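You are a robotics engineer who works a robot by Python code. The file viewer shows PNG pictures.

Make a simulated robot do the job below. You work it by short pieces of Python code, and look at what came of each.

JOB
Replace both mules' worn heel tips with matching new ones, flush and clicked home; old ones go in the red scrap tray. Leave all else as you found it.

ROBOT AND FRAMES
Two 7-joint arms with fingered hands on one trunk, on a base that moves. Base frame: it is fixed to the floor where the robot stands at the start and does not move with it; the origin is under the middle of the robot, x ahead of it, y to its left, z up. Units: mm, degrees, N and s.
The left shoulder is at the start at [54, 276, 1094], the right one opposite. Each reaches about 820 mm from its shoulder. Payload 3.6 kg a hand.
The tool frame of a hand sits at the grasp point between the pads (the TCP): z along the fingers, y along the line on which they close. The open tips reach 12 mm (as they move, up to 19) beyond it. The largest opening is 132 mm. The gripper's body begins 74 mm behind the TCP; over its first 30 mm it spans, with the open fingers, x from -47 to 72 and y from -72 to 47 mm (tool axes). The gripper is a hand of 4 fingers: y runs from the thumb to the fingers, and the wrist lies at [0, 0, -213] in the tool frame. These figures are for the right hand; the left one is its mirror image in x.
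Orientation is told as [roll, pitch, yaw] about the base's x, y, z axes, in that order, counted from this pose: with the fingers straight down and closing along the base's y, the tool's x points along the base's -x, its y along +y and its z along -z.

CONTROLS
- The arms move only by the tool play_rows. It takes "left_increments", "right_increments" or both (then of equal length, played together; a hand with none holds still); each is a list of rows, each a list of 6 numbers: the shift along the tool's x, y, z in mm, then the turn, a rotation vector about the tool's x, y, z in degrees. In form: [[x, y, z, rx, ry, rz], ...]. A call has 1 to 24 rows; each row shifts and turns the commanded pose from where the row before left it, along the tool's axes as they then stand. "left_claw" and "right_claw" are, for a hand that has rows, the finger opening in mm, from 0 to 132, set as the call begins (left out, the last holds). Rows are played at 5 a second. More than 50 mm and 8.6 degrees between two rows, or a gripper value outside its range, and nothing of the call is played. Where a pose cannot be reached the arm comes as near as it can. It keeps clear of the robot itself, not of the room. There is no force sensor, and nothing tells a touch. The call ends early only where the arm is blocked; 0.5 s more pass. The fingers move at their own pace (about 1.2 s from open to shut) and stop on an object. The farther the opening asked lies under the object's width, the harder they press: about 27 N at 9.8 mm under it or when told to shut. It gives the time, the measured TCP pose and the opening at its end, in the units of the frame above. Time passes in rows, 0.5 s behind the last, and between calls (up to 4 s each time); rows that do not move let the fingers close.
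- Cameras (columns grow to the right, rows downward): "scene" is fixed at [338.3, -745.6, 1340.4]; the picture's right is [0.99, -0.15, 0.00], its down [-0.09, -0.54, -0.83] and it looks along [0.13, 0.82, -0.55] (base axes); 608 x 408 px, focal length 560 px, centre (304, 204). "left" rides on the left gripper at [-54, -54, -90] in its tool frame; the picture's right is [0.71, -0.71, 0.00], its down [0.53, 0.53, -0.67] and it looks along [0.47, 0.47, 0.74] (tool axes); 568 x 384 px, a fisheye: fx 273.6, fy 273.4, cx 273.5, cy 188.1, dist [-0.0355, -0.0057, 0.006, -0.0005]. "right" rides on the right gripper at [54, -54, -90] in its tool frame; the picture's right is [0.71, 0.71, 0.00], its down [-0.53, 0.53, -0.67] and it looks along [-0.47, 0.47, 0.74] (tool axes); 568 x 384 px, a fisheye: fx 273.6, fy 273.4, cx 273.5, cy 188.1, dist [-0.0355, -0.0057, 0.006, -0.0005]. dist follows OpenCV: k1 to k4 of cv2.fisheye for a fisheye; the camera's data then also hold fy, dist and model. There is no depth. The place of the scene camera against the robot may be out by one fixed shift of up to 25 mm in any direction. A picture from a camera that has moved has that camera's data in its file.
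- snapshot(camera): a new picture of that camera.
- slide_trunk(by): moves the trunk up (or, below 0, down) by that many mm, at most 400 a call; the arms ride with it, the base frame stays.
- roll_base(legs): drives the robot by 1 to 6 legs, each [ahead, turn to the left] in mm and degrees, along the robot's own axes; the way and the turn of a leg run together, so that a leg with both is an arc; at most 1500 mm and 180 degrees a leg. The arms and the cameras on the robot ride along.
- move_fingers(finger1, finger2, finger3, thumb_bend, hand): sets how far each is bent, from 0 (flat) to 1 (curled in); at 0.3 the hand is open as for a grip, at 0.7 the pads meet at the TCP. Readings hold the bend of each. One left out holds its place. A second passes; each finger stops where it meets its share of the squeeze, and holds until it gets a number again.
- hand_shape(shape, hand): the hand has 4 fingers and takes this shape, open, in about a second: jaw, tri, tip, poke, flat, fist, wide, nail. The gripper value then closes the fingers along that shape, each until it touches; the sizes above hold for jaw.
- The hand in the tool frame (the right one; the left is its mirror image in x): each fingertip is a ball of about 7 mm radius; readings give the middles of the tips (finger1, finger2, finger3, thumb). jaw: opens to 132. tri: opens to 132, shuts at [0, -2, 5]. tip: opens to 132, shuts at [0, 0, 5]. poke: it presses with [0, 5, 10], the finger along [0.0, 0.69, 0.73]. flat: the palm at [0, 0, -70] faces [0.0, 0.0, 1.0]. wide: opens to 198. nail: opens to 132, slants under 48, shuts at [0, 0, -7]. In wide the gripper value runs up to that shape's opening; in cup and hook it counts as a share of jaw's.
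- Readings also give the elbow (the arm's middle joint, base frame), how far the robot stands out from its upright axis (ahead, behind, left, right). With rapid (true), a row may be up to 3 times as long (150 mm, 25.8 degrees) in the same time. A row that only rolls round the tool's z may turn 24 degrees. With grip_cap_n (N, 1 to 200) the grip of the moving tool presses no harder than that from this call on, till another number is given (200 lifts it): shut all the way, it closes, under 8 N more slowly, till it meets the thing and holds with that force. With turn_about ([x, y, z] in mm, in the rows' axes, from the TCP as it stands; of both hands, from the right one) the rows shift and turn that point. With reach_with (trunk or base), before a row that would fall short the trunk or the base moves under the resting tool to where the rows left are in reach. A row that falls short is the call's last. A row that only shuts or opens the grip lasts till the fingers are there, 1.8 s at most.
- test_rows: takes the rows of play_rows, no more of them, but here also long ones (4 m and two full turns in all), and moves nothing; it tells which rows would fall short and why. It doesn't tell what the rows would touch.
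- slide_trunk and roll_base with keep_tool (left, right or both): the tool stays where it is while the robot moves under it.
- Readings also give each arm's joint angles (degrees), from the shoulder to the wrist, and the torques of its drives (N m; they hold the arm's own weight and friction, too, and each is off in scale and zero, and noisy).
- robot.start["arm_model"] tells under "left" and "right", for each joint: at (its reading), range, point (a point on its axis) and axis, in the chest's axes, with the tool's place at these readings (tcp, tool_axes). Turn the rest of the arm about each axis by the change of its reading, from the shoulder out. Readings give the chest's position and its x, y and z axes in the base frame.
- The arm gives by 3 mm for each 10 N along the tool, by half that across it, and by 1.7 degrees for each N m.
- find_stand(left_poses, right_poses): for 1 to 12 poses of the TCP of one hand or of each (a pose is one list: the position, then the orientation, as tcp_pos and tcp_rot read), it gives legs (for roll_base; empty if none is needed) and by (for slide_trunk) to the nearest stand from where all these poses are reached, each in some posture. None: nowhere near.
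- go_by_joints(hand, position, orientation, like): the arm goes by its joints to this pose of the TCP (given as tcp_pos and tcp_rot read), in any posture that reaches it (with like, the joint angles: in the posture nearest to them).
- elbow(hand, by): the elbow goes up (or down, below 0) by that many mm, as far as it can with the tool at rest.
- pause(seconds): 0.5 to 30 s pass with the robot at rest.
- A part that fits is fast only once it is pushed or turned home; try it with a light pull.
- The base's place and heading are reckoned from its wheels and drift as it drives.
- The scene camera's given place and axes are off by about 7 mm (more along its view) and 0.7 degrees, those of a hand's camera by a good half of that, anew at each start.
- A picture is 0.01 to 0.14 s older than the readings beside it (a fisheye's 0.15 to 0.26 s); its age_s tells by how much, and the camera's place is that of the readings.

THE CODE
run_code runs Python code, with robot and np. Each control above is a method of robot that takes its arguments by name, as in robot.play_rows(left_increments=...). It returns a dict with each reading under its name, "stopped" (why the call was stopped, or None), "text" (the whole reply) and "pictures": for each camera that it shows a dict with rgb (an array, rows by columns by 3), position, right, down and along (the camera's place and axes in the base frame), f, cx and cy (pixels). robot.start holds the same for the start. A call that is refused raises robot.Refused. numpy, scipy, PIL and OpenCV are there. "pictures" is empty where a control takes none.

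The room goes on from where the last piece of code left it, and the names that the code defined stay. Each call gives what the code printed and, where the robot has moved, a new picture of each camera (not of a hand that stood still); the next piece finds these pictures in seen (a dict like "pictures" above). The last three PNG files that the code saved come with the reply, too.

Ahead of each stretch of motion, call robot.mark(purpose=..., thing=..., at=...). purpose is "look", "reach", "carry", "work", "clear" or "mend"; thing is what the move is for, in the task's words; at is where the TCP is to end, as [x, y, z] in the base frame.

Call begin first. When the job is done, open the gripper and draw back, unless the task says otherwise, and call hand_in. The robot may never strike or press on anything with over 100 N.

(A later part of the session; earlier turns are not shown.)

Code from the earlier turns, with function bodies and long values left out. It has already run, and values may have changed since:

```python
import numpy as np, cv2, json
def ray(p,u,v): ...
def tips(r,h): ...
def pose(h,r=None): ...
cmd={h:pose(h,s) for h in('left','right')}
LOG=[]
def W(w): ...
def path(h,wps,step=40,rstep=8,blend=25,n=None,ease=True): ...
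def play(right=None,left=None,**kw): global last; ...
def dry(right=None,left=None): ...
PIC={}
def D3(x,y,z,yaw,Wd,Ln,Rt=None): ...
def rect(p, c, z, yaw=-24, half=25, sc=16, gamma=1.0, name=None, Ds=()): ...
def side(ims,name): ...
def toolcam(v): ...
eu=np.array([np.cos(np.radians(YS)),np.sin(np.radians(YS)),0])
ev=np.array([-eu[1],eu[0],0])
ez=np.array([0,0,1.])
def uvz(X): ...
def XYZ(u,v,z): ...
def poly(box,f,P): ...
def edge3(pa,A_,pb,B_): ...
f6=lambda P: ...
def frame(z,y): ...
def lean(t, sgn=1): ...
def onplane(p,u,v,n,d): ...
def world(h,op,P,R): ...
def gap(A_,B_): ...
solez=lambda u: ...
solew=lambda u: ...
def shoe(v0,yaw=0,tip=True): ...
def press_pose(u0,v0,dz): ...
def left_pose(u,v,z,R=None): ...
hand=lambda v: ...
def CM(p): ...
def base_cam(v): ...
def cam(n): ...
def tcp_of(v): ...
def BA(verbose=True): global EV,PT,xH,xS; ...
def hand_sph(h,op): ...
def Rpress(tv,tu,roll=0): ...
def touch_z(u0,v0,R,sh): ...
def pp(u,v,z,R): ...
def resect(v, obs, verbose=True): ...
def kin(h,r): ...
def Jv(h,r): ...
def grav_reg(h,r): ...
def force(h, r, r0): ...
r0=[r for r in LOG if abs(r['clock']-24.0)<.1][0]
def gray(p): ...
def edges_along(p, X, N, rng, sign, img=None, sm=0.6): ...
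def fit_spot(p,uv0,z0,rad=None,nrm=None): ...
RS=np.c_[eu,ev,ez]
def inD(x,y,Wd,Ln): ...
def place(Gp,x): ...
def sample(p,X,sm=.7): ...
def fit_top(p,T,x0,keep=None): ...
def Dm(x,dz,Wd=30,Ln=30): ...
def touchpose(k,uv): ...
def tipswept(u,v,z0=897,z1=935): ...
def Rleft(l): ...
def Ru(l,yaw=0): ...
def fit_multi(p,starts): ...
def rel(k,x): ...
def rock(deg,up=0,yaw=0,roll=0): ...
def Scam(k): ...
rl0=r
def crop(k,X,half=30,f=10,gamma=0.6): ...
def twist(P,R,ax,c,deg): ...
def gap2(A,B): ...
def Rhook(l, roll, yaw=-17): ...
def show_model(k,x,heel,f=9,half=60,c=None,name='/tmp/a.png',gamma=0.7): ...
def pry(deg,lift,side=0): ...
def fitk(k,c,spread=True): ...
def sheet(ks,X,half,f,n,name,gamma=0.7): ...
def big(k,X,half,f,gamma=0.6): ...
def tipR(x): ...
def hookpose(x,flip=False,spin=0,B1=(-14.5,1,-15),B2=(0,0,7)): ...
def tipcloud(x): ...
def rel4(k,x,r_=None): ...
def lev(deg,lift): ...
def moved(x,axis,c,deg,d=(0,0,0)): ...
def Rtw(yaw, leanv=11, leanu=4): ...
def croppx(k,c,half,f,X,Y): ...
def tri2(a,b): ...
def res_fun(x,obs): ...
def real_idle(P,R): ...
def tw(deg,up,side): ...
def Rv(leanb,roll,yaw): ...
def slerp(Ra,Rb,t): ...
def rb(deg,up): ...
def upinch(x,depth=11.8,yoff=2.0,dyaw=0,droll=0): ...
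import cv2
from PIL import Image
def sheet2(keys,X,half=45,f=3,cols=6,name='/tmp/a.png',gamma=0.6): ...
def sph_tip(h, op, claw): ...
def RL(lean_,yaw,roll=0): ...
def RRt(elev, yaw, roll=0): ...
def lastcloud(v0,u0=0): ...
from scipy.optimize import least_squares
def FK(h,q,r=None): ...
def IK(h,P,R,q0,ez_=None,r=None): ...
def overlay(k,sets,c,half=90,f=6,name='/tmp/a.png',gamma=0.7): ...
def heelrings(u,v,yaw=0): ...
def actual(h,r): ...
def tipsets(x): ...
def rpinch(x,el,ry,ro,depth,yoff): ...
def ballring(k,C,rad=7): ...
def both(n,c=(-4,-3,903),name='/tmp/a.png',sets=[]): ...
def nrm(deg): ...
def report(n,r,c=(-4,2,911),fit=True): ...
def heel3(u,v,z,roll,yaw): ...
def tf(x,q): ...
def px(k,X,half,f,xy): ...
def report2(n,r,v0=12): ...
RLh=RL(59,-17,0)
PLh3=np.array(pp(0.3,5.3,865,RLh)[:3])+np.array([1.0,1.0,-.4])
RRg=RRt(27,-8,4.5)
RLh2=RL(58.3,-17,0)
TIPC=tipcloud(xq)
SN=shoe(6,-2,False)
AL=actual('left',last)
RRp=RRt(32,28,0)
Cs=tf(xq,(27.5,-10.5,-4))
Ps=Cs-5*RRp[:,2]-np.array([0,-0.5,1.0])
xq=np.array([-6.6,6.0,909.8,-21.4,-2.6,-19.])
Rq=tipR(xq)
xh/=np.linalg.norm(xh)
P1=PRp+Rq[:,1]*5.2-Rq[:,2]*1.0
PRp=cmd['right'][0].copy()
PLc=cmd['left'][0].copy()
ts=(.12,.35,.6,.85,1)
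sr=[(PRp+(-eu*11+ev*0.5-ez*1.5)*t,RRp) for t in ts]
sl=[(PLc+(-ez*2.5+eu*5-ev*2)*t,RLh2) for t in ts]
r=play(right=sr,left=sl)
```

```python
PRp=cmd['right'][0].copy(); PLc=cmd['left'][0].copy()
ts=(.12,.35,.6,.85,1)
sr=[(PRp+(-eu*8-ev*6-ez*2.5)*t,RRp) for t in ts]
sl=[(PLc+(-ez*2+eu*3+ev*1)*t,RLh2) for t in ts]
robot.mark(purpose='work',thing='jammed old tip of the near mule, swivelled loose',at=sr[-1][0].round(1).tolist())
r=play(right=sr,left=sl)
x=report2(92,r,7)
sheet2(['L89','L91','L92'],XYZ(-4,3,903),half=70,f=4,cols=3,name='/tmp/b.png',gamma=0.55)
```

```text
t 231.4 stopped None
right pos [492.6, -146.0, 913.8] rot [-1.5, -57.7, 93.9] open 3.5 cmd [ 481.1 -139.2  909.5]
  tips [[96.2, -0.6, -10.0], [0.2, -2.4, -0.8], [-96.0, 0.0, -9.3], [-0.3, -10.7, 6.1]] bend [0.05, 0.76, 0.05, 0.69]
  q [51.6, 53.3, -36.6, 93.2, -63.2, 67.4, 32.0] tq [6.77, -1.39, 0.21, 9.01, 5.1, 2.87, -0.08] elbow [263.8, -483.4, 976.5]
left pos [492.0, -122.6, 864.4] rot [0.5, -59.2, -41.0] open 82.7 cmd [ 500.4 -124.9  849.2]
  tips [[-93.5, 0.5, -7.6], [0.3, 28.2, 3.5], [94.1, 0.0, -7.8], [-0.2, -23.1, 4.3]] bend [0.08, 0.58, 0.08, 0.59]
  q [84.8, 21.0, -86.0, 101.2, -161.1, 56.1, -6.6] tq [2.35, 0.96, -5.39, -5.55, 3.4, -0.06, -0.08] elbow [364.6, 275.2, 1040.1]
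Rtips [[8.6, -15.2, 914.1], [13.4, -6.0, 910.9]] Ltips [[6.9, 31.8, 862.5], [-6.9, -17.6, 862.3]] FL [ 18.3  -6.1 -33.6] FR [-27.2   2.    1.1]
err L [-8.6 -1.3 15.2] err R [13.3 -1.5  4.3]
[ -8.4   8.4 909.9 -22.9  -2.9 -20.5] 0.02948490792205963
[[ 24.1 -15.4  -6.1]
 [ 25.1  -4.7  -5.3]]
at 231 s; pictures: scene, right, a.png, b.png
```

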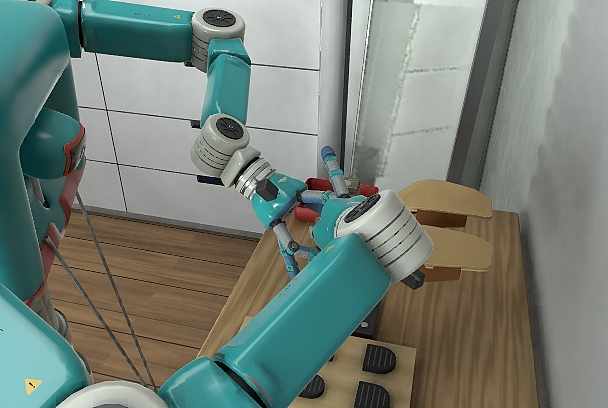

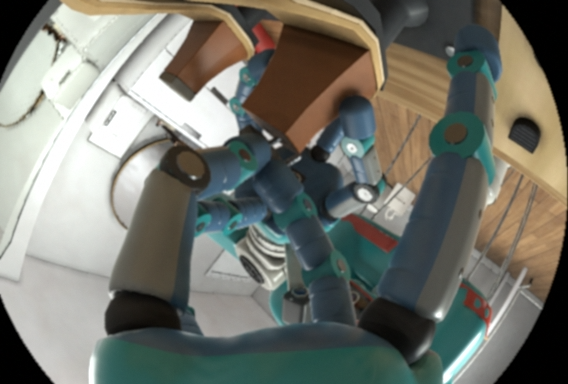

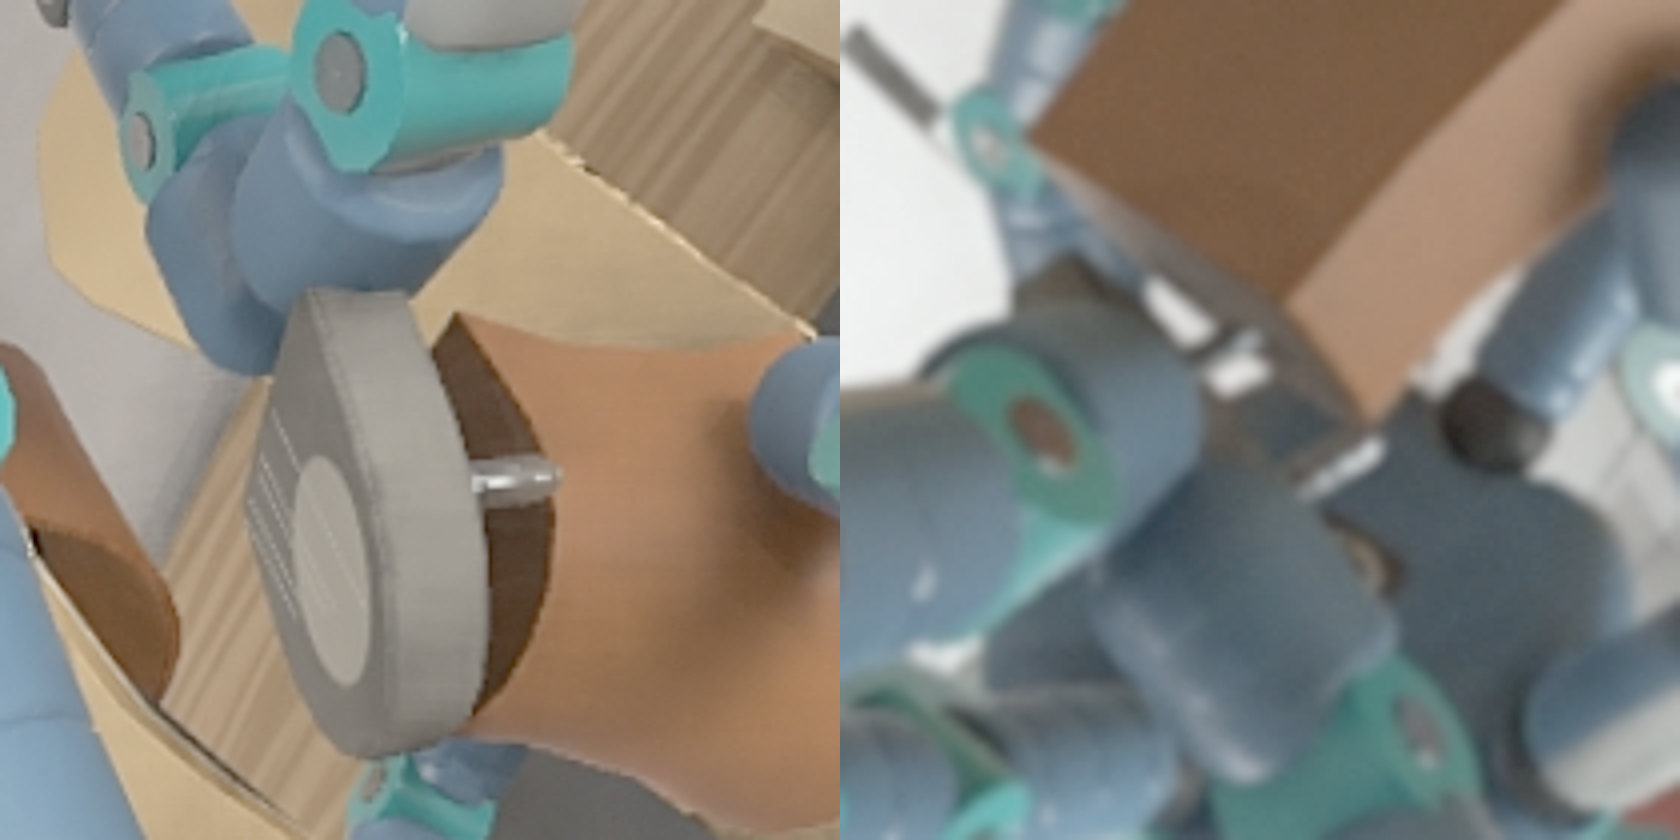

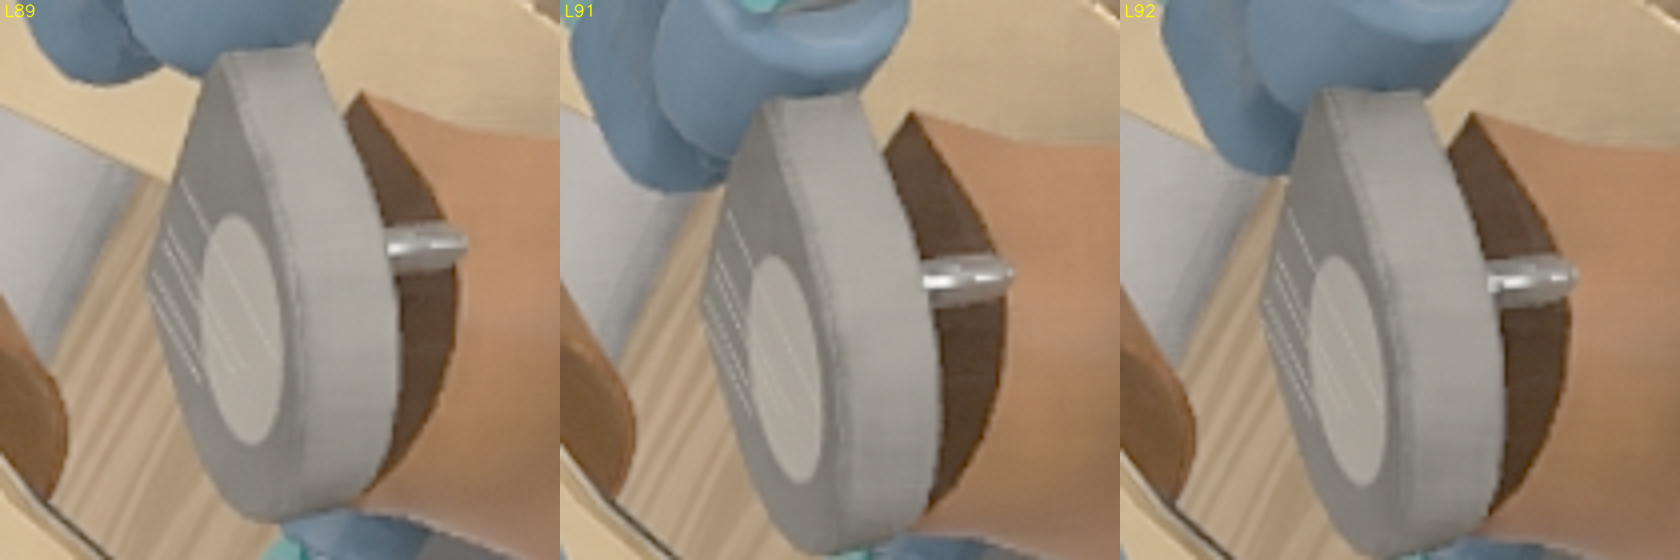

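```python
def big(k,c,half,f,g=0.6):
    im=crop(k,XYZ(*c),half,f,g).copy()
    for t in range(0,2*half*f,100):
        cv2.line(im,(t,0),(t,8),(255,255,0),1); cv2.line(im,(0,t),(8,t),(255,255,0),1)
    cv2.putText(im,k,(12,26),cv2.FONT_HERSHEY_SIMPLEX,0.7,(255,255,0),2); return im
Image.fromarray(np.vstack([np.hstack([big('v88',(0,6,899),40,10),big('v89',(0,6,899),40,10)]),np.hstack([big('v85',(0,6,899),40,10),big('L82',(0,6,899),40,10)])])).save('/tmp/a.png')
for k in ('v88','v89','v85','L82'): print(k,np.round(uvz(cam(k)['position']),1))
```

```text
v88 [  30.5 -106.7  922.7]
v89 [113.3 -84.6 921.6]
v85 [  38.4 -117.5  912.1]
L82 [-66.8 -34.7 957.2]
at 231 s; pictures: a.png
```

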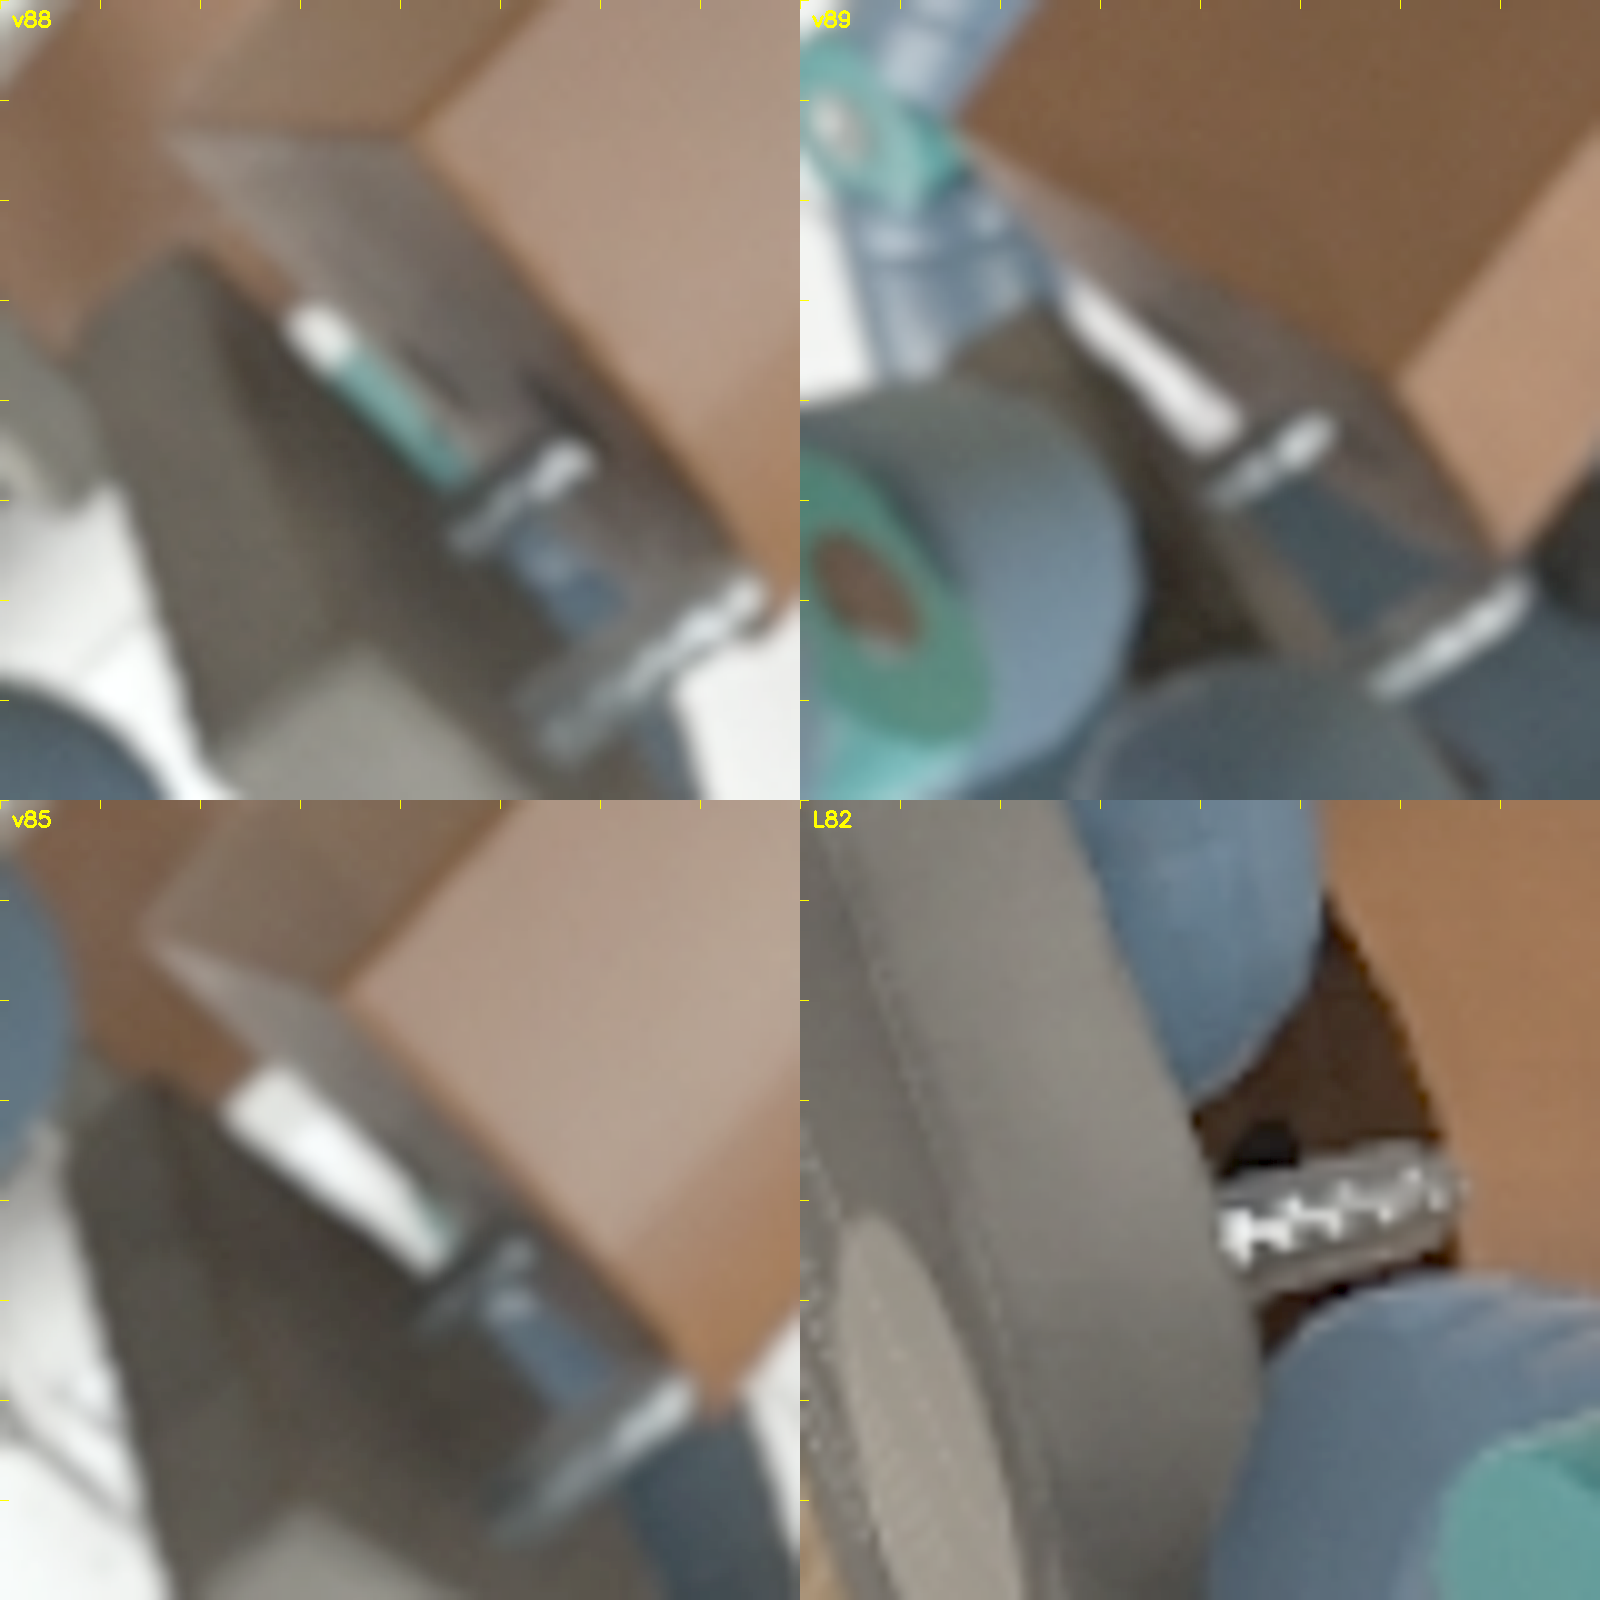

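```python
def rayd(k,c,half,f,xy):
    p=cam(k); u_,v_=px(k,XYZ(*c),half,f,xy); d=np.ravel(ray(p,u_,v_))[-3:]; return p['position'],d/np.linalg.norm(d)
def tri2(*rs):
    A=sum(np.eye(3)-np.outer(d,d) for o,d in rs); b=sum((np.eye(3)-np.outer(d,d))@o for o,d in rs); X=np.linalg.solve(A,b)
    return X,[round(float(np.linalg.norm(np.cross(X-o,d))),2) for o,d in rs]
c=(0,6,899); out={}
for nm,a_,b_ in (('far corner',(162,132),(155,125)),('near corner',(418,138),(598,385)),('F entry',(565,448),(515,418)),('N point',(765,585),(730,578)),('N root',(535,735),(570,685)),('F root',(455,530),(405,490))):
    X,e=tri2(rayd('v88',c,40,10,a_),rayd('v89',c,40,10,b_)); out[nm]=uvz(X); print(nm,np.round(uvz(X),1),e)
zt=(out['far corner'][2]+out['near corner'][2])/2
for nm,xy in (('near hole',(555,400)),('far hole',(440,392)),('F',(565,448))):
    o,d=rayd('v88',c,40,10,xy); X=o+d*(zt-o[2])/d[2]; print(nm,np.round(uvz(X),1))
```

```text
far corner [ 14.   20.2 895.3] [0.03, 0.03]
near corner [ 11.4 -11.4 895.6] [0.2, 0.2]
F entry [ -6.2   4.4 895.3] [0.08, 0.08]
N point [-11.5  -9.5 896.1] [0.33, 0.33]
N root [-10.   -6.4 906.2] [0.64, 0.64]
F root [ -6.    7.3 901.5] [0.48, 0.48]
near hole [ -2.9  -0.1 895.4]
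far hole [ -3.3  15.2 895.4]
F [ -6.1   4.3 895.4]
at 231 s; pictures: none, as the robot has not moved
```

```python
PRp=cmd['right'][0].copy(); PLc=cmd['left'][0].copy()
Pm,Rm_=pose('right'); tgtR=Pm+7*eu-5*ev+1*ez; tgtL=PLh3.copy()-1.5*ez
ts=(.25,.6,.9,1)
robot.mark(purpose='mend',thing='jammed old tip of the near mule, push taken off',at=tgtR.round(1).tolist())
r=play(right=[(PRp+(tgtR-PRp)*t,RRp) for t in ts],left=[(PLc+(tgtL-PLc)*t,slerp(RLh2,RLh,t)) for t in ts])
x=report2(93,r,7)
sheet2(['L89','L92','L93'],XYZ(-4,3,903),half=70,f=4,cols=3,name='/tmp/b.png',gamma=0.55)
```

```text
t 232.8 stopped None
right pos [498.8, -153.0, 915.8] rot [-0.1, -57.8, 94.3] open 4.7 cmd [ 497.  -153.4  914.8]
  tips [[96.2, -0.6, -10.0], [0.4, 11.0, 6.5], [-96.0, 0.0, -9.3], [-0.2, -8.5, 5.0]] bend [0.05, 0.67, 0.05, 0.68]
  q [52.7, 52.7, -36.5, 90.0, -61.5, 70.5, 29.7] tq [9.31, 8.37, 5.15, 0.86, 0.43, -0.46, -0.07] elbow [270.1, -484.8, 979.0]
left pos [490.9, -120.7, 866.4] rot [0.5, -59.0, -40.9] open 82.8 cmd [ 493.5 -120.8  865.7]
  tips [[-93.5, 0.5, -7.6], [0.4, 26.6, 4.9], [94.1, 0.0, -7.8], [-0.2, -23.1, 4.3]] bend [0.08, 0.58, 0.08, 0.59]
  q [85.4, 21.5, -86.3, 101.9, -160.5, 56.2, -6.2] tq [10.08, 2.57, 5.1, 0.6, -0.14, -0.27, -0.07] elbow [366.0, 279.3, 1042.8]
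Rtips [[2.5, -20.0, 912.0], [20.1, -11.6, 913.3]] Ltips [[5.7, 31.3, 863.7], [-8.6, -16.3, 864.3]] FL [-1.8  0.4 -2.1] FR [ 1.7 -0.7  0.7]
err L [-2.4 -1.   0.7] err R [1.5 1.1 1. ]
[ -8.7   8.2 910.3 -22.3  -2.5 -20.6] 0.028019054565421593
[[ 19.9 -20.6  -9.9]
 [ 33.7  -7.6  -5. ]]
at 233 s; pictures: scene, right, a.png, b.png
```

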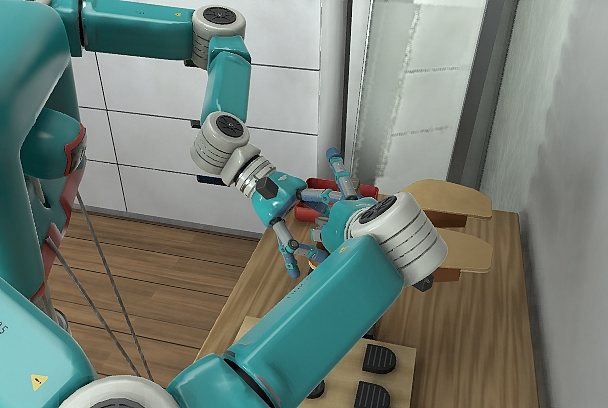

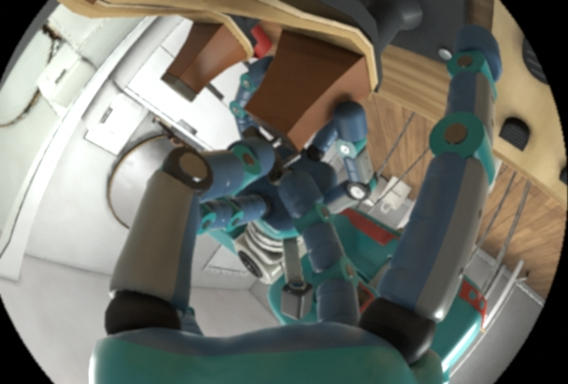

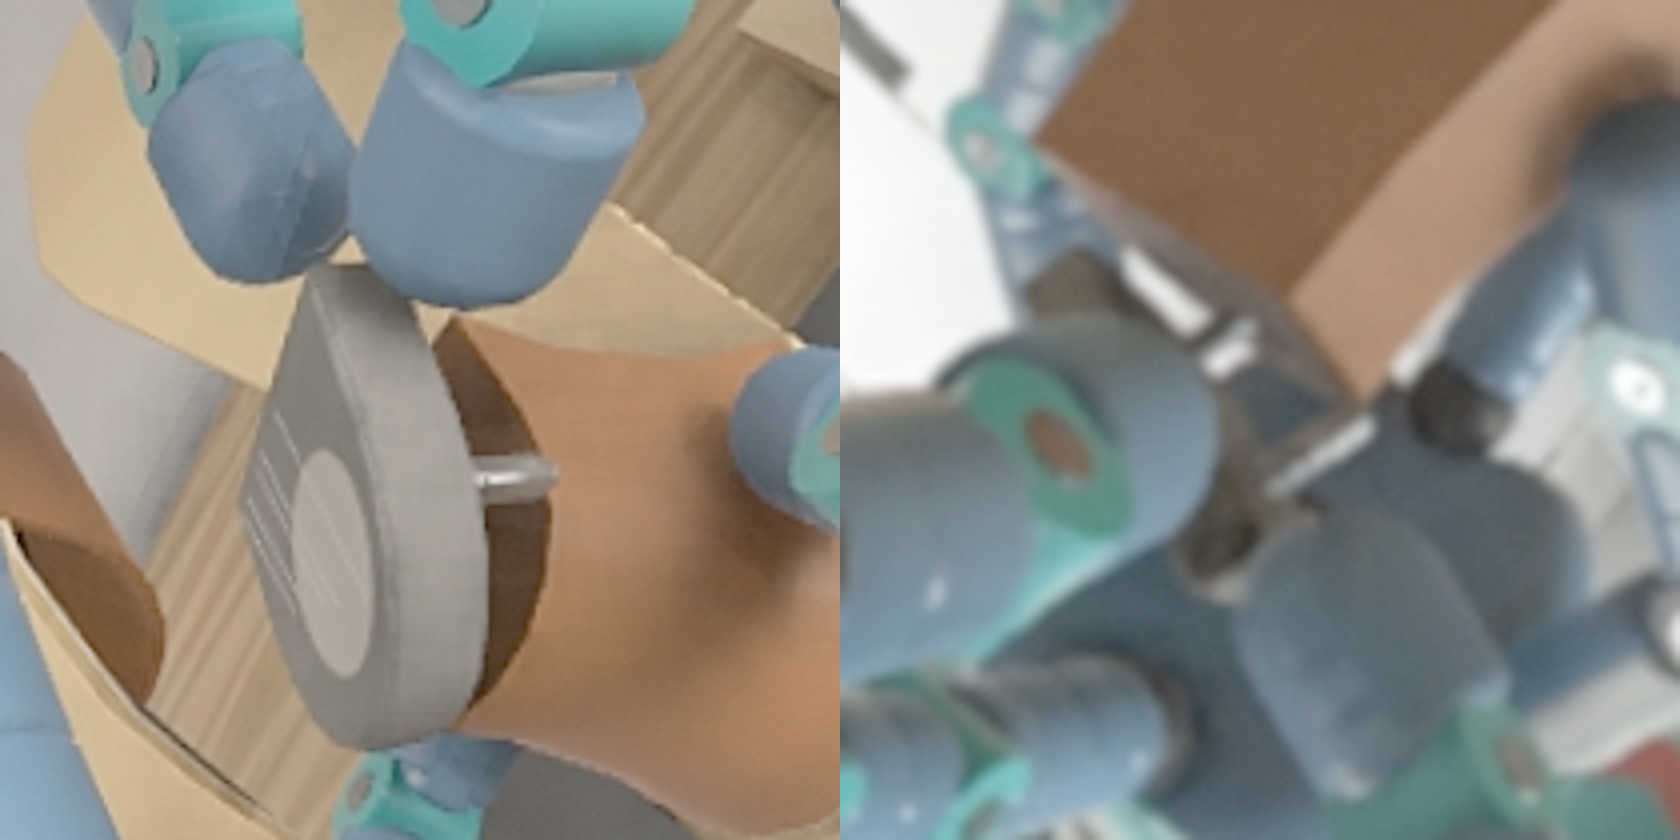

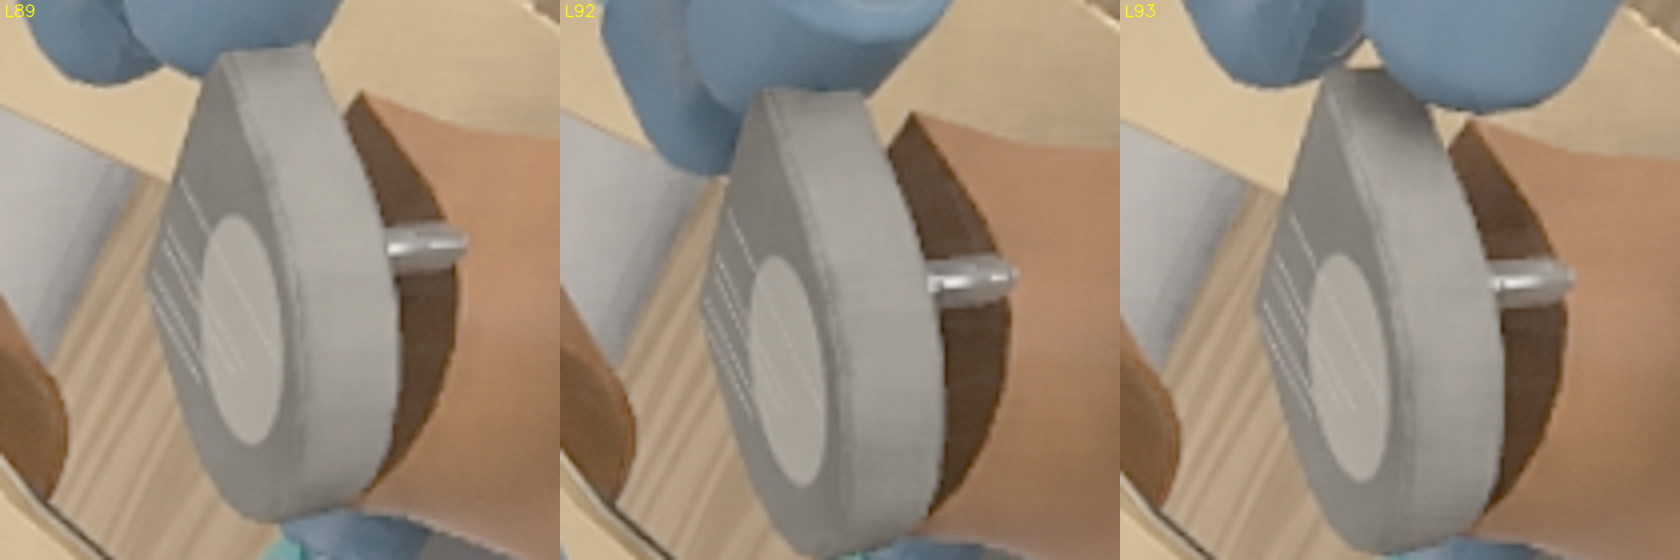

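```python
for i in range(8,40):
    r_=LOG[i]; P_,R_=pose('left',r_)
    ks=[k for k in PIC if k[0]=='L' and PIC[k]['r'] is r_]
    try: F=force('left',r_,rl0)
    except Exception as e: F=None
    print(i,r_['clock'],r_['left_shape'],np.round(uvz(tips(r_,'left')[[1,3]].mean(0)),1),r_['left_opening'],'FL',F,'FR',force('right',r_,r0),ks)
for k in ['L%d'%i for i in (8,9,10,11,12,13,14,16,17,18,20,21,22,23)]:
    p=cam(k); res=fit_multi(p,[np.array([u,v,z,ro,0,0.]) for u in (0,3) for v in (0,) for z in (903,907) for ro in (0,-20)]); print(k,np.round(res[0],1),round(res[1],3))
sheet2(['L10','L12','L14','L16','L17','L18','L20','L21'],XYZ(0,0,900),half=50,f=4,cols=4,name='/tmp/b.png',gamma=0.55)
```

```text
8 15.8 jaw [-22.1  -0.6 936.8] 55.3 FL [-0.6  0.3  1.7] FR [ 3.5 -0.7 -5.5] ['L1']
9 17.3 jaw [ -0.4  -1.4 902.7] 55.3 FL [0.3 0.2 1.7] FR [ 5.1 -0.1 -6.2] ['L2']
10 18.4 jaw [ -0.5   0.2 900.1] 55.3 FL [-0.4 -0.3  1.8] FR [ 5.6  0.7 -7. ] []
11 21.3 fingers [  1.5   6.7 916.9] 22.1 FL [-1.3  1.9  9.2] FR [  4.4  -0.5 -10.3] ['L4']
12 22.9 fingers [  1.1   0.4 899.6] 21.8 FL [-2.7 -0.4 -0.9] FR [ 6.1  0.  -4.9] ['L5']
13 24.0 fingers [ -0.8   0.5 899.2] 21.7 FL [-0.3 -0.1  0.5] FR [0. 0. 0.] []
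14 26.7 jaw [-37.6  -0.6 919.1] 60.0 FL [-0.2 -0.7  1.3] FR [ 4.   0.6 -7.4] []
15 29.9 tip [ -2.1   0.5 901.1] 43.0 FL [ 0.8 -0.4  1.2] FR [  7.1  -0.4 -10.1] ['L7']
16 31.1 tip [  0.2   1.2 902.3] 43.0 FL [-0.2 -0.1  1.9] FR [  7.7  -0.4 -10.3] []
17 32.2 tip [  2.7   0.2 901.2] 28.2 FL [-3.4 -0.4  2.7] FR [  7.8   0.2 -10.6] ['L8']
18 34.1 tip [ -3.6  -1.  926.9] 15.1 FL [ 0.  -0.8  1.9] FR [  8.1   0.1 -11.2] ['L9']
19 36.7 tip [  6.3   0.5 901.3] 45.6 FL [ 0.9 -0.5  1.3] FR [ 13.7   4.7 -19.2] ['L10']
20 37.3 tip [  5.5   2.2 900.1] 45.6 FL [-0.7 -0.3  2. ] FR [ 14.3   4.5 -19.6] []
21 38.8 tip [  5.1   2.5 900.8] 27.0 FL [-2.1  1.2  2.1] FR [ 15.4   4.2 -20.2] ['L11']
22 40.1 tip [  5.7   4.8 904.8] 27.0 FL [-2.6  0.2 15.2] FR [ 17.1   3.3 -21.2] ['L12']
23 41.2 fingers [  5.8   5.1 904.9] 79.5 FL [-2.5  0.1 15.1] FR [ 17.1   3.5 -21.6] ['L13']
24 42.7 fingers [  4.4   4.5 904.5] 79.5 FL [ 2.  -0.8 18.6] FR [ 17.7   2.2 -29.4] ['L14']
25 44.8 fingers [ -3.9   1.6 924.1] 77.3 FL [-1.3 -0.5  1.7] FR [ 18.7   2.7 -31.4] ['L15']
26 47.2 tip [  6.4   4.3 900.7] 44.7 FL [-0.1 -0.5  1.4] FR [ 18.5   2.1 -30.8] ['L16']
27 47.9 tip [  3.5   4.5 898.2] 44.7 FL [ 1.3 -0.4  0.8] FR [ 18.9   2.4 -31.3] []
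28 49.4 tip [  2.4   7.5 898.1] 28.9 FL [-2.7  0.9  1.1] FR [ 19.4   2.7 -31.7] ['L17']
29 50.3 fingers [  2.2   7.6 898.1] 79.8 FL [-3.4  1.   1. ] FR [ 19.6   2.4 -31.7] []
30 51.8 fingers [  1.7   5.7 902.1] 79.7 FL [ 1.   1.4 17.5] FR [ 21.    3.1 -32.4] ['L18']
31 53.3 fingers [ -3.8   3.4 924. ] 77.5 FL [-0.5 -0.5  1.2] FR [ 19.8   2.5 -32.2] ['L19']
32 56.2 tip [-15.2   3.5 920.5] 45.1 FL [-0.6 -0.1  1.6] FR [ 0.  -1.3  0.6] ['L20']
33 58.6 tip [  1.8   1.8 900.8] 45.1 FL [-0.2 -0.1  1.6] FR [ 1.9  0.  -4. ] ['L21']
34 59.5 tip [  0.3   0.6 905.3] 45.1 FL [ 1.1 -0.3  1.5] FR [ 4.3 -0.2 -9. ] []
35 61.2 tip [  0.5   0.8 903.9] 28.6 FL [-3.9 -3.3  5.6] FR [  7.3   0.6 -11. ] ['L22']
36 62.9 tip [  0.6  -0.8 917.8] 25.1 FL [-6.8 -3.4 18.4] FR [ 10.6   2.6 -18.5] ['L23']
37 64.4 tip [  1.1  -1.3 905.4] 24.6 FL [-7.  -2.3  7. ] FR [ 11.1   0.4 -14.3] []
38 66.6 tip [  2.5   1.3 904.9] 43.6 FL [ 0.5 -0.4  1.2] FR [  8.    0.1 -11.8] ['L24', 'L25']
39 76.6 tip [ -3.1  -3.6 924.7] 45.2 FL [-0.1  0.3  1.3] FR [ 4.5  1.  -9.9] ['L26']
L8 [  2.9   1.1 904.2  -1.   -0.7  -0.4] 0.027
L9 [ 38.7  35.  852.3 -32.8  20.3 -22.4] 0.157
L10 [  6.4   4.1 905.9  -1.2   0.   -0.7] 0.024
L11 [  4.2   2.8 905.8  -1.5   0.3  -0.5] 0.027
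L12 [  4.3   5.  908.3  -0.8  -2.   -1.6] 0.028
L13 [  4.    1.4 910.4  -3.3   2.1 -30.3] 0.076
L14 [ -1.5  -3.2 915.9 -60.3  -8.9   7.3] 0.168
L16 [  6.8   2.8 902.7   6.6 -10.8  -1.1] 0.175
L17 [ 12.5   6.5 889.6 -33.6  12.6 -13.4] 0.157
L18 [  3.    4.7 910.   -5.6   4.1 -21.8] 0.084
L20 [ -2.3  -0.9 910.3   0.6  -2.6  -0.2] 0.024
L21 [  2.2   0.1 908.7   0.4  -2.6  -0.2] 0.024
L22 [ -1.4  -0.3 909.2 -23.9  -2.8  -9. ] 0.042
L23 [ 73.5  52.9 781.4 -52.9 -55.6  -3. ] 0.149
at 233 s; pictures: b.png
```

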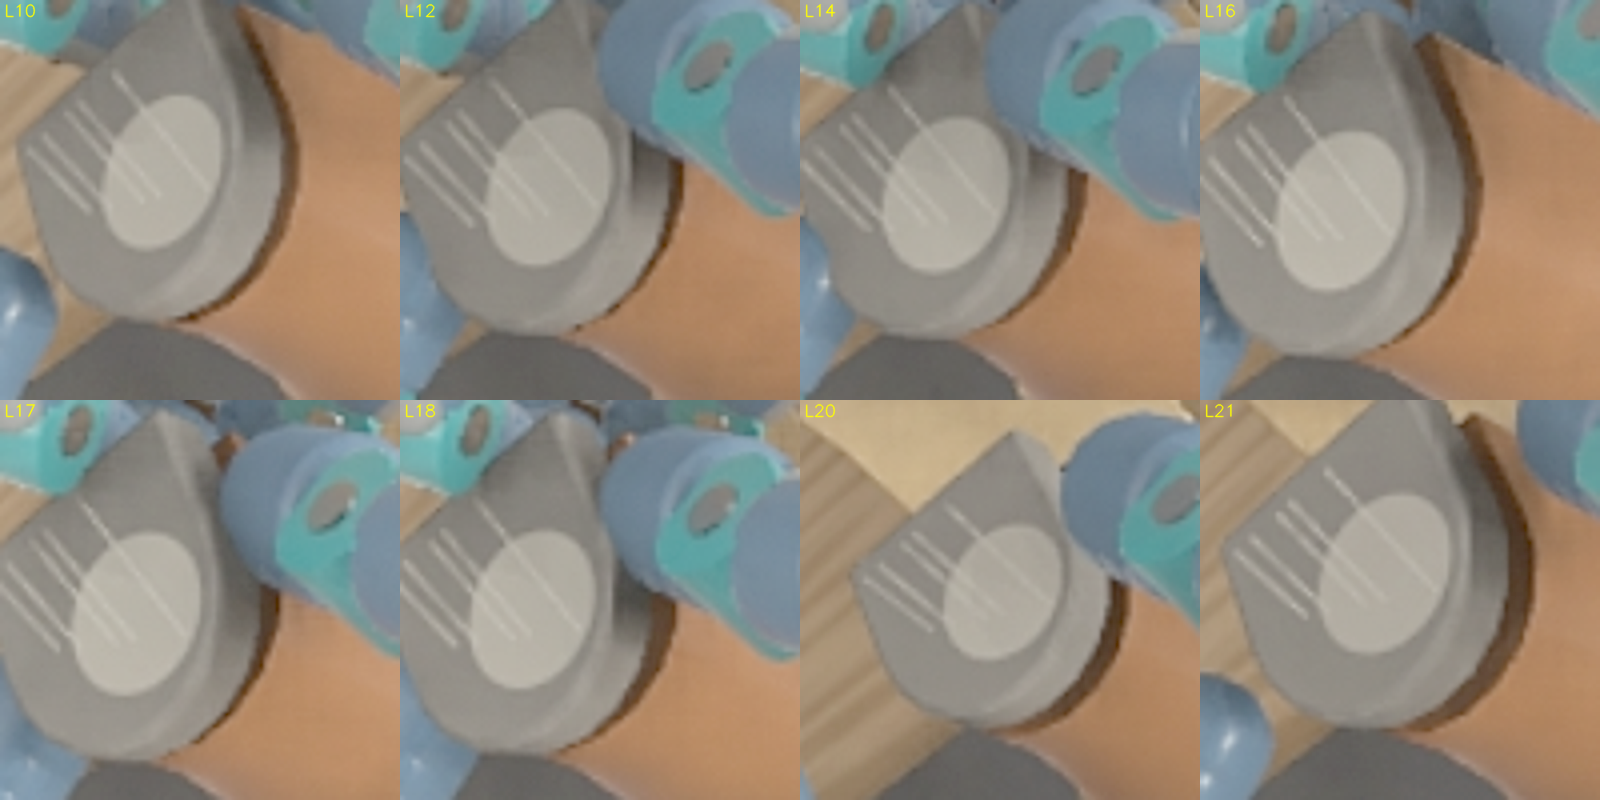

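```python
c1=(0,6,899); c2=(-4,-3,903)
obs=[('v88',c1,40,10,'ffb',(185,240)),('v88',c1,40,10,'fft',(78,352)),('v88',c1,40,10,'nfb',(360,650)),('v88',c1,40,10,'nft',(215,755)),
('v88',c1,40,10,'Fr',(455,530)),('v88',c1,40,10,'Nr',(535,735)),('v88',c1,40,10,'Np',(765,585)),
('v89',c1,40,10,'ffb',(248,295)),('v89',c1,40,10,'Fr',(405,490)),('v89',c1,40,10,'Nr',(570,685)),('v89',c1,40,10,'Np',(730,578)),
('L89',c2,105,4,'nft',(330,252)),('L89',c2,105,4,'nfb',(415,245)),('L89',c2,105,4,'fft',(250,482)),('L89',c2,105,4,'Np',(572,441)),('L89',c2,105,4,'hn',(467,292)),
('v88',c1,40,10,'hn',(418,138)),('v89',c1,40,10,'hn',(598,385))]
RAYS=[(k,nm,*rayd(k,c_,h_,f_,xy)) for k,c_,h_,f_,nm,xy in obs]
def model(z):
    Wd,xf,T_,sp,Lp=z[6:11]
    Q={'ffb':(xf,Wd/2,-T_),'fft':(xf,Wd/2,0),'nfb':(xf,-Wd/2,-T_),'nft':(xf,-Wd/2,0),'Fr':(0,sp/2,-T_),'Nr':(0,-sp/2,-T_),'Np':(0,-sp/2,-T_-Lp)}
    M={k:place(np.array([q],float),z[:6])[0] for k,q in Q.items()}; M['hn']=XYZ(*z[14:17]); return M
def resid(z):
    M=model(z); e=[]
    for k,nm,o,d in RAYS:
        o2=o+(RS@z[11:14] if k[0]=='L' else 0); e+=list(np.cross(M[nm]-o2,d))
    return np.r_[e,z[11:14]*0.1]
s=least_squares(resid,np.array([-7,4,911,-22,-3,-19,31,15,7.5,14,10,0,0,0,11.4,-11.4,895.6])); zf=s.x
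print(np.round(zf,1),np.sqrt(np.mean(s.fun**2)))
def tipsets2(z,off=np.zeros(3)):
    x=z[:6].copy(); x[:3]-=off; Wd,xf,T_,sp,Lp=z[6:11]
    return [(Dm(x,0,Wd=Wd,Ln=2*xf),(0,255,0),True),(Dm(x,-T_,Wd=Wd,Ln=2*xf),(255,255,0),True)]+[(place(np.array([[0,s_,-T_],[0,s_,-T_-Lp]]),x),(255,0,0),False) for s_ in (-sp/2,sp/2)]
a=overlay('L89',tipsets2(zf,zf[11:14]),XYZ(-6,4,905),half=80,f=5,name=None,gamma=0.55); b=overlay('v88',tipsets2(zf),XYZ(-6,4,905),half=50,f=8,name=None,gamma=0.55)
Image.fromarray(np.hstack([a,b])).save('/tmp/a.png')
def tf2(z,q): return place(np.array([q],float),z[:6])[0]
for i in range(len(LOG)-16,len(LOG)):
    print(i,LOG[i]['clock'],np.round((tips(LOG[i],'right')[[1,3]]-tf2(zf,(0,0,0)))@tipR(zf[:6]),1).tolist())
```

```text
[ -8.5   3.6 910.2 -21.2  -3.5 -18.3  30.   15.4   7.   15.1  11.1  -0.2  -1.8   1.6  11.8 -12.  895.8] 0.25560147196608674
100 210.7 [[-10.1, -3.9, -7.6], [16.7, 2.1, -5.7]]
101 212.2 [[-8.3, -2.4, -6.9], [4.0, 0.2, -6.5]]
102 213.9 [[2.8, -5.4, -3.7], [4.6, -2.5, -4.7]]
103 214.9 [[4.0, -7.3, -6.2], [5.8, -4.3, -7.1]]
104 217.0 [[-22.8, -11.2, -7.4], [34.8, 1.3, -5.2]]
105 218.1 [[-22.9, -11.1, -7.3], [34.8, 1.3, -5.2]]
106 219.4 [[-25.7, -0.4, -4.8], [28.8, 7.6, -4.5]]
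107 220.3 [[-25.7, -0.4, -4.8], [28.8, 7.5, -4.5]]
108 221.6 [[-18.5, 4.4, -7.9], [19.6, 9.5, -6.1]]
109 222.5 [[-18.6, 4.3, -7.9], [19.6, 9.5, -6.1]]
110 224.2 [[3.4, -9.5, 12.7], [9.6, -5.2, 12.8]]
111 226.8 [[24.1, -13.5, -2.1], [35.9, -2.5, -0.1]]
112 228.5 [[24.0, -6.9, -1.2], [32.1, 3.4, 0.8]]
113 230.0 [[22.0, -5.5, 0.0], [25.8, 4.2, -0.1]]
114 231.4 [[22.3, -12.4, -3.3], [23.7, -1.7, -2.8]]
115 232.8 [[17.6, -17.9, -7.0], [32.0, -5.3, -2.7]]
at 233 s; pictures: a.png
```

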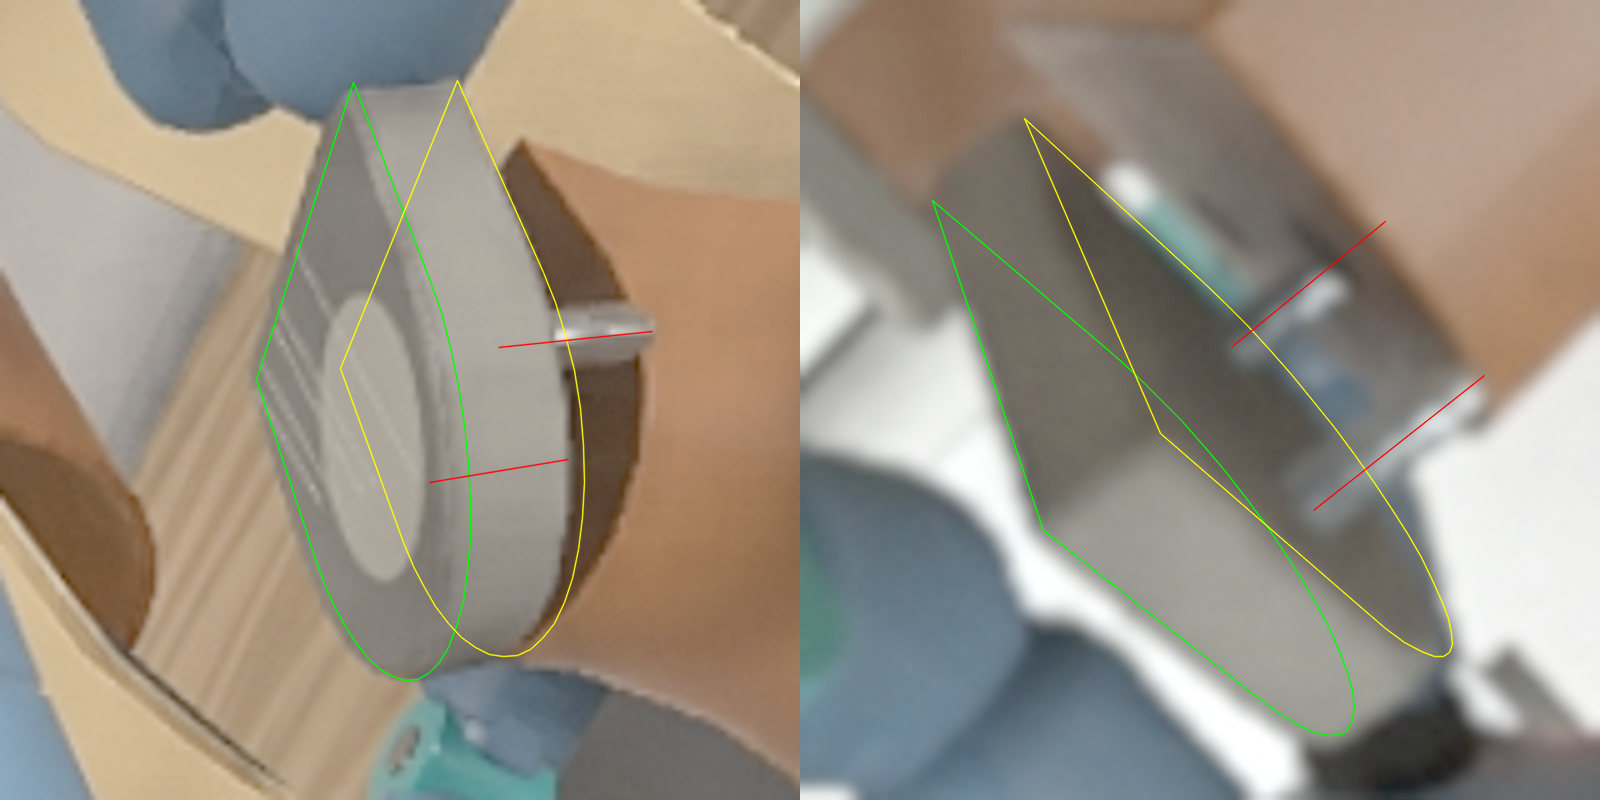

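```python
def toR(x): return np.r_[x[0]-1.9,x[1]-2.4,x[2]+0.6,x[3]+0.2,x[4]-1.1,x[5]+1.3]
def tongs(zR,el,ry,depth,y0,xoff=0.2):
    Rq=tipR(zR); R0_=RRt(el,ry,0)
    # roll so that the closing line lies in the plate's plane
    n=Rq[:,2]; y=R0_[:,1]; xx=R0_[:,0]; a=np.arctan2(-(y@n),(xx@n)) if (xx@n)>0 else np.arctan2((y@n),-(xx@n))
    y2=np.cos(a)*y+np.sin(a)*xx; R=np.c_[np.cross(y2,R0_[:,2]),y2,R0_[:,2]]
    return tf2(zR,(xoff,y0,-depth))-4.8*R[:,2],R
z93=toR(np.array([-8.7,8.2,910.3,-22.3,-2.5,-20.6])); zp=z93+np.array([0,-4,0,1,0,1.5])
Pl_,Rl_=pose('left')
for ly in (-17,-21):
  Rl=RL(58.5,ly,0); Pl=np.array(pp(-1.5,3.5,864,Rl)[:3]); A3=world('left',[174,38,174,38],Pl,Rl)
  for el in (22,25,28):
    for ry in (-10,-14):
        P,R=tongs(zp,el,ry,9.6,-1)
        bl=[P+R@np.array([0,s*20.5,4.8]) for s in (1,-1)]
        print(ly,el,ry,gap2(world('right',[178,42,178,42],P+1.5*eu,R),A3)[:3],gap2(world('right',[174,26,174,26],P,R),A3)[:3],gap2(world('right',[174,26,174,26],P+12*nrm(15),R),A3)[:3],np.round([(b-tf2(zp,(0,0,0)))@tipR(zp) for b in bl],1).tolist())
```

```text
-17 22 -10 (-3.6, 22, 47) (-2.2, 22, 47) (4.8, 17, 82) [[-20.1, -4.1, -9.6], [20.5, 2.1, -9.6]]
-17 22 -14 (-5.5, 22, 47) (-4.2, 22, 47) (2.3, 63, 82) [[-20.2, -2.8, -9.6], [20.6, 0.8, -9.6]]
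-17 25 -10 (-2.3, 22, 47) (-1.0, 22, 47) (1.8, 17, 82) [[-20.0, -4.2, -9.6], [20.4, 2.2, -9.6]]
-17 25 -14 (-4.0, 22, 47) (-2.8, 22, 47) (0.3, 63, 82) [[-20.2, -2.9, -9.6], [20.6, 0.9, -9.6]]
-17 28 -10 (-1.0, 22, 47) (0.3, 22, 47) (-1.1, 17, 82) [[-20.0, -4.3, -9.6], [20.4, 2.3, -9.6]]
-17 28 -14 (-2.5, 22, 47) (-1.3, 22, 47) (-2.7, 16, 82) [[-20.2, -3.0, -9.6], [20.6, 1.0, -9.6]]
-21 22 -10 (-1.6, 22, 47) (-0.4, 22, 48) (7.2, 18, 82) [[-20.1, -4.1, -9.6], [20.5, 2.1, -9.6]]
-21 22 -14 (-4.0, 22, 47) (-2.4, 22, 47) (6.1, 17, 82) [[-20.2, -2.8, -9.6], [20.6, 0.8, -9.6]]
-21 25 -10 (-0.5, 22, 47) (1.0, 22, 48) (4.7, 18, 82) [[-20.0, -4.2, -9.6], [20.4, 2.2, -9.6]]
-21 25 -14 (-2.7, 22, 47) (-1.3, 22, 47) (3.1, 17, 82) [[-20.2, -2.9, -9.6], [20.6, 0.9, -9.6]]
-21 28 -10 (0.7, 22, 47) (2.1, 22, 47) (1.9, 17, 82) [[-20.0, -4.3, -9.6], [20.4, 2.3, -9.6]]
-21 28 -14 (-1.5, 22, 47) (-0.0, 22, 47) (0.2, 17, 82) [[-20.2, -3.0, -9.6], [20.6, 1.0, -9.6]]
at 233 s; pictures: none, as the robot has not moved
```

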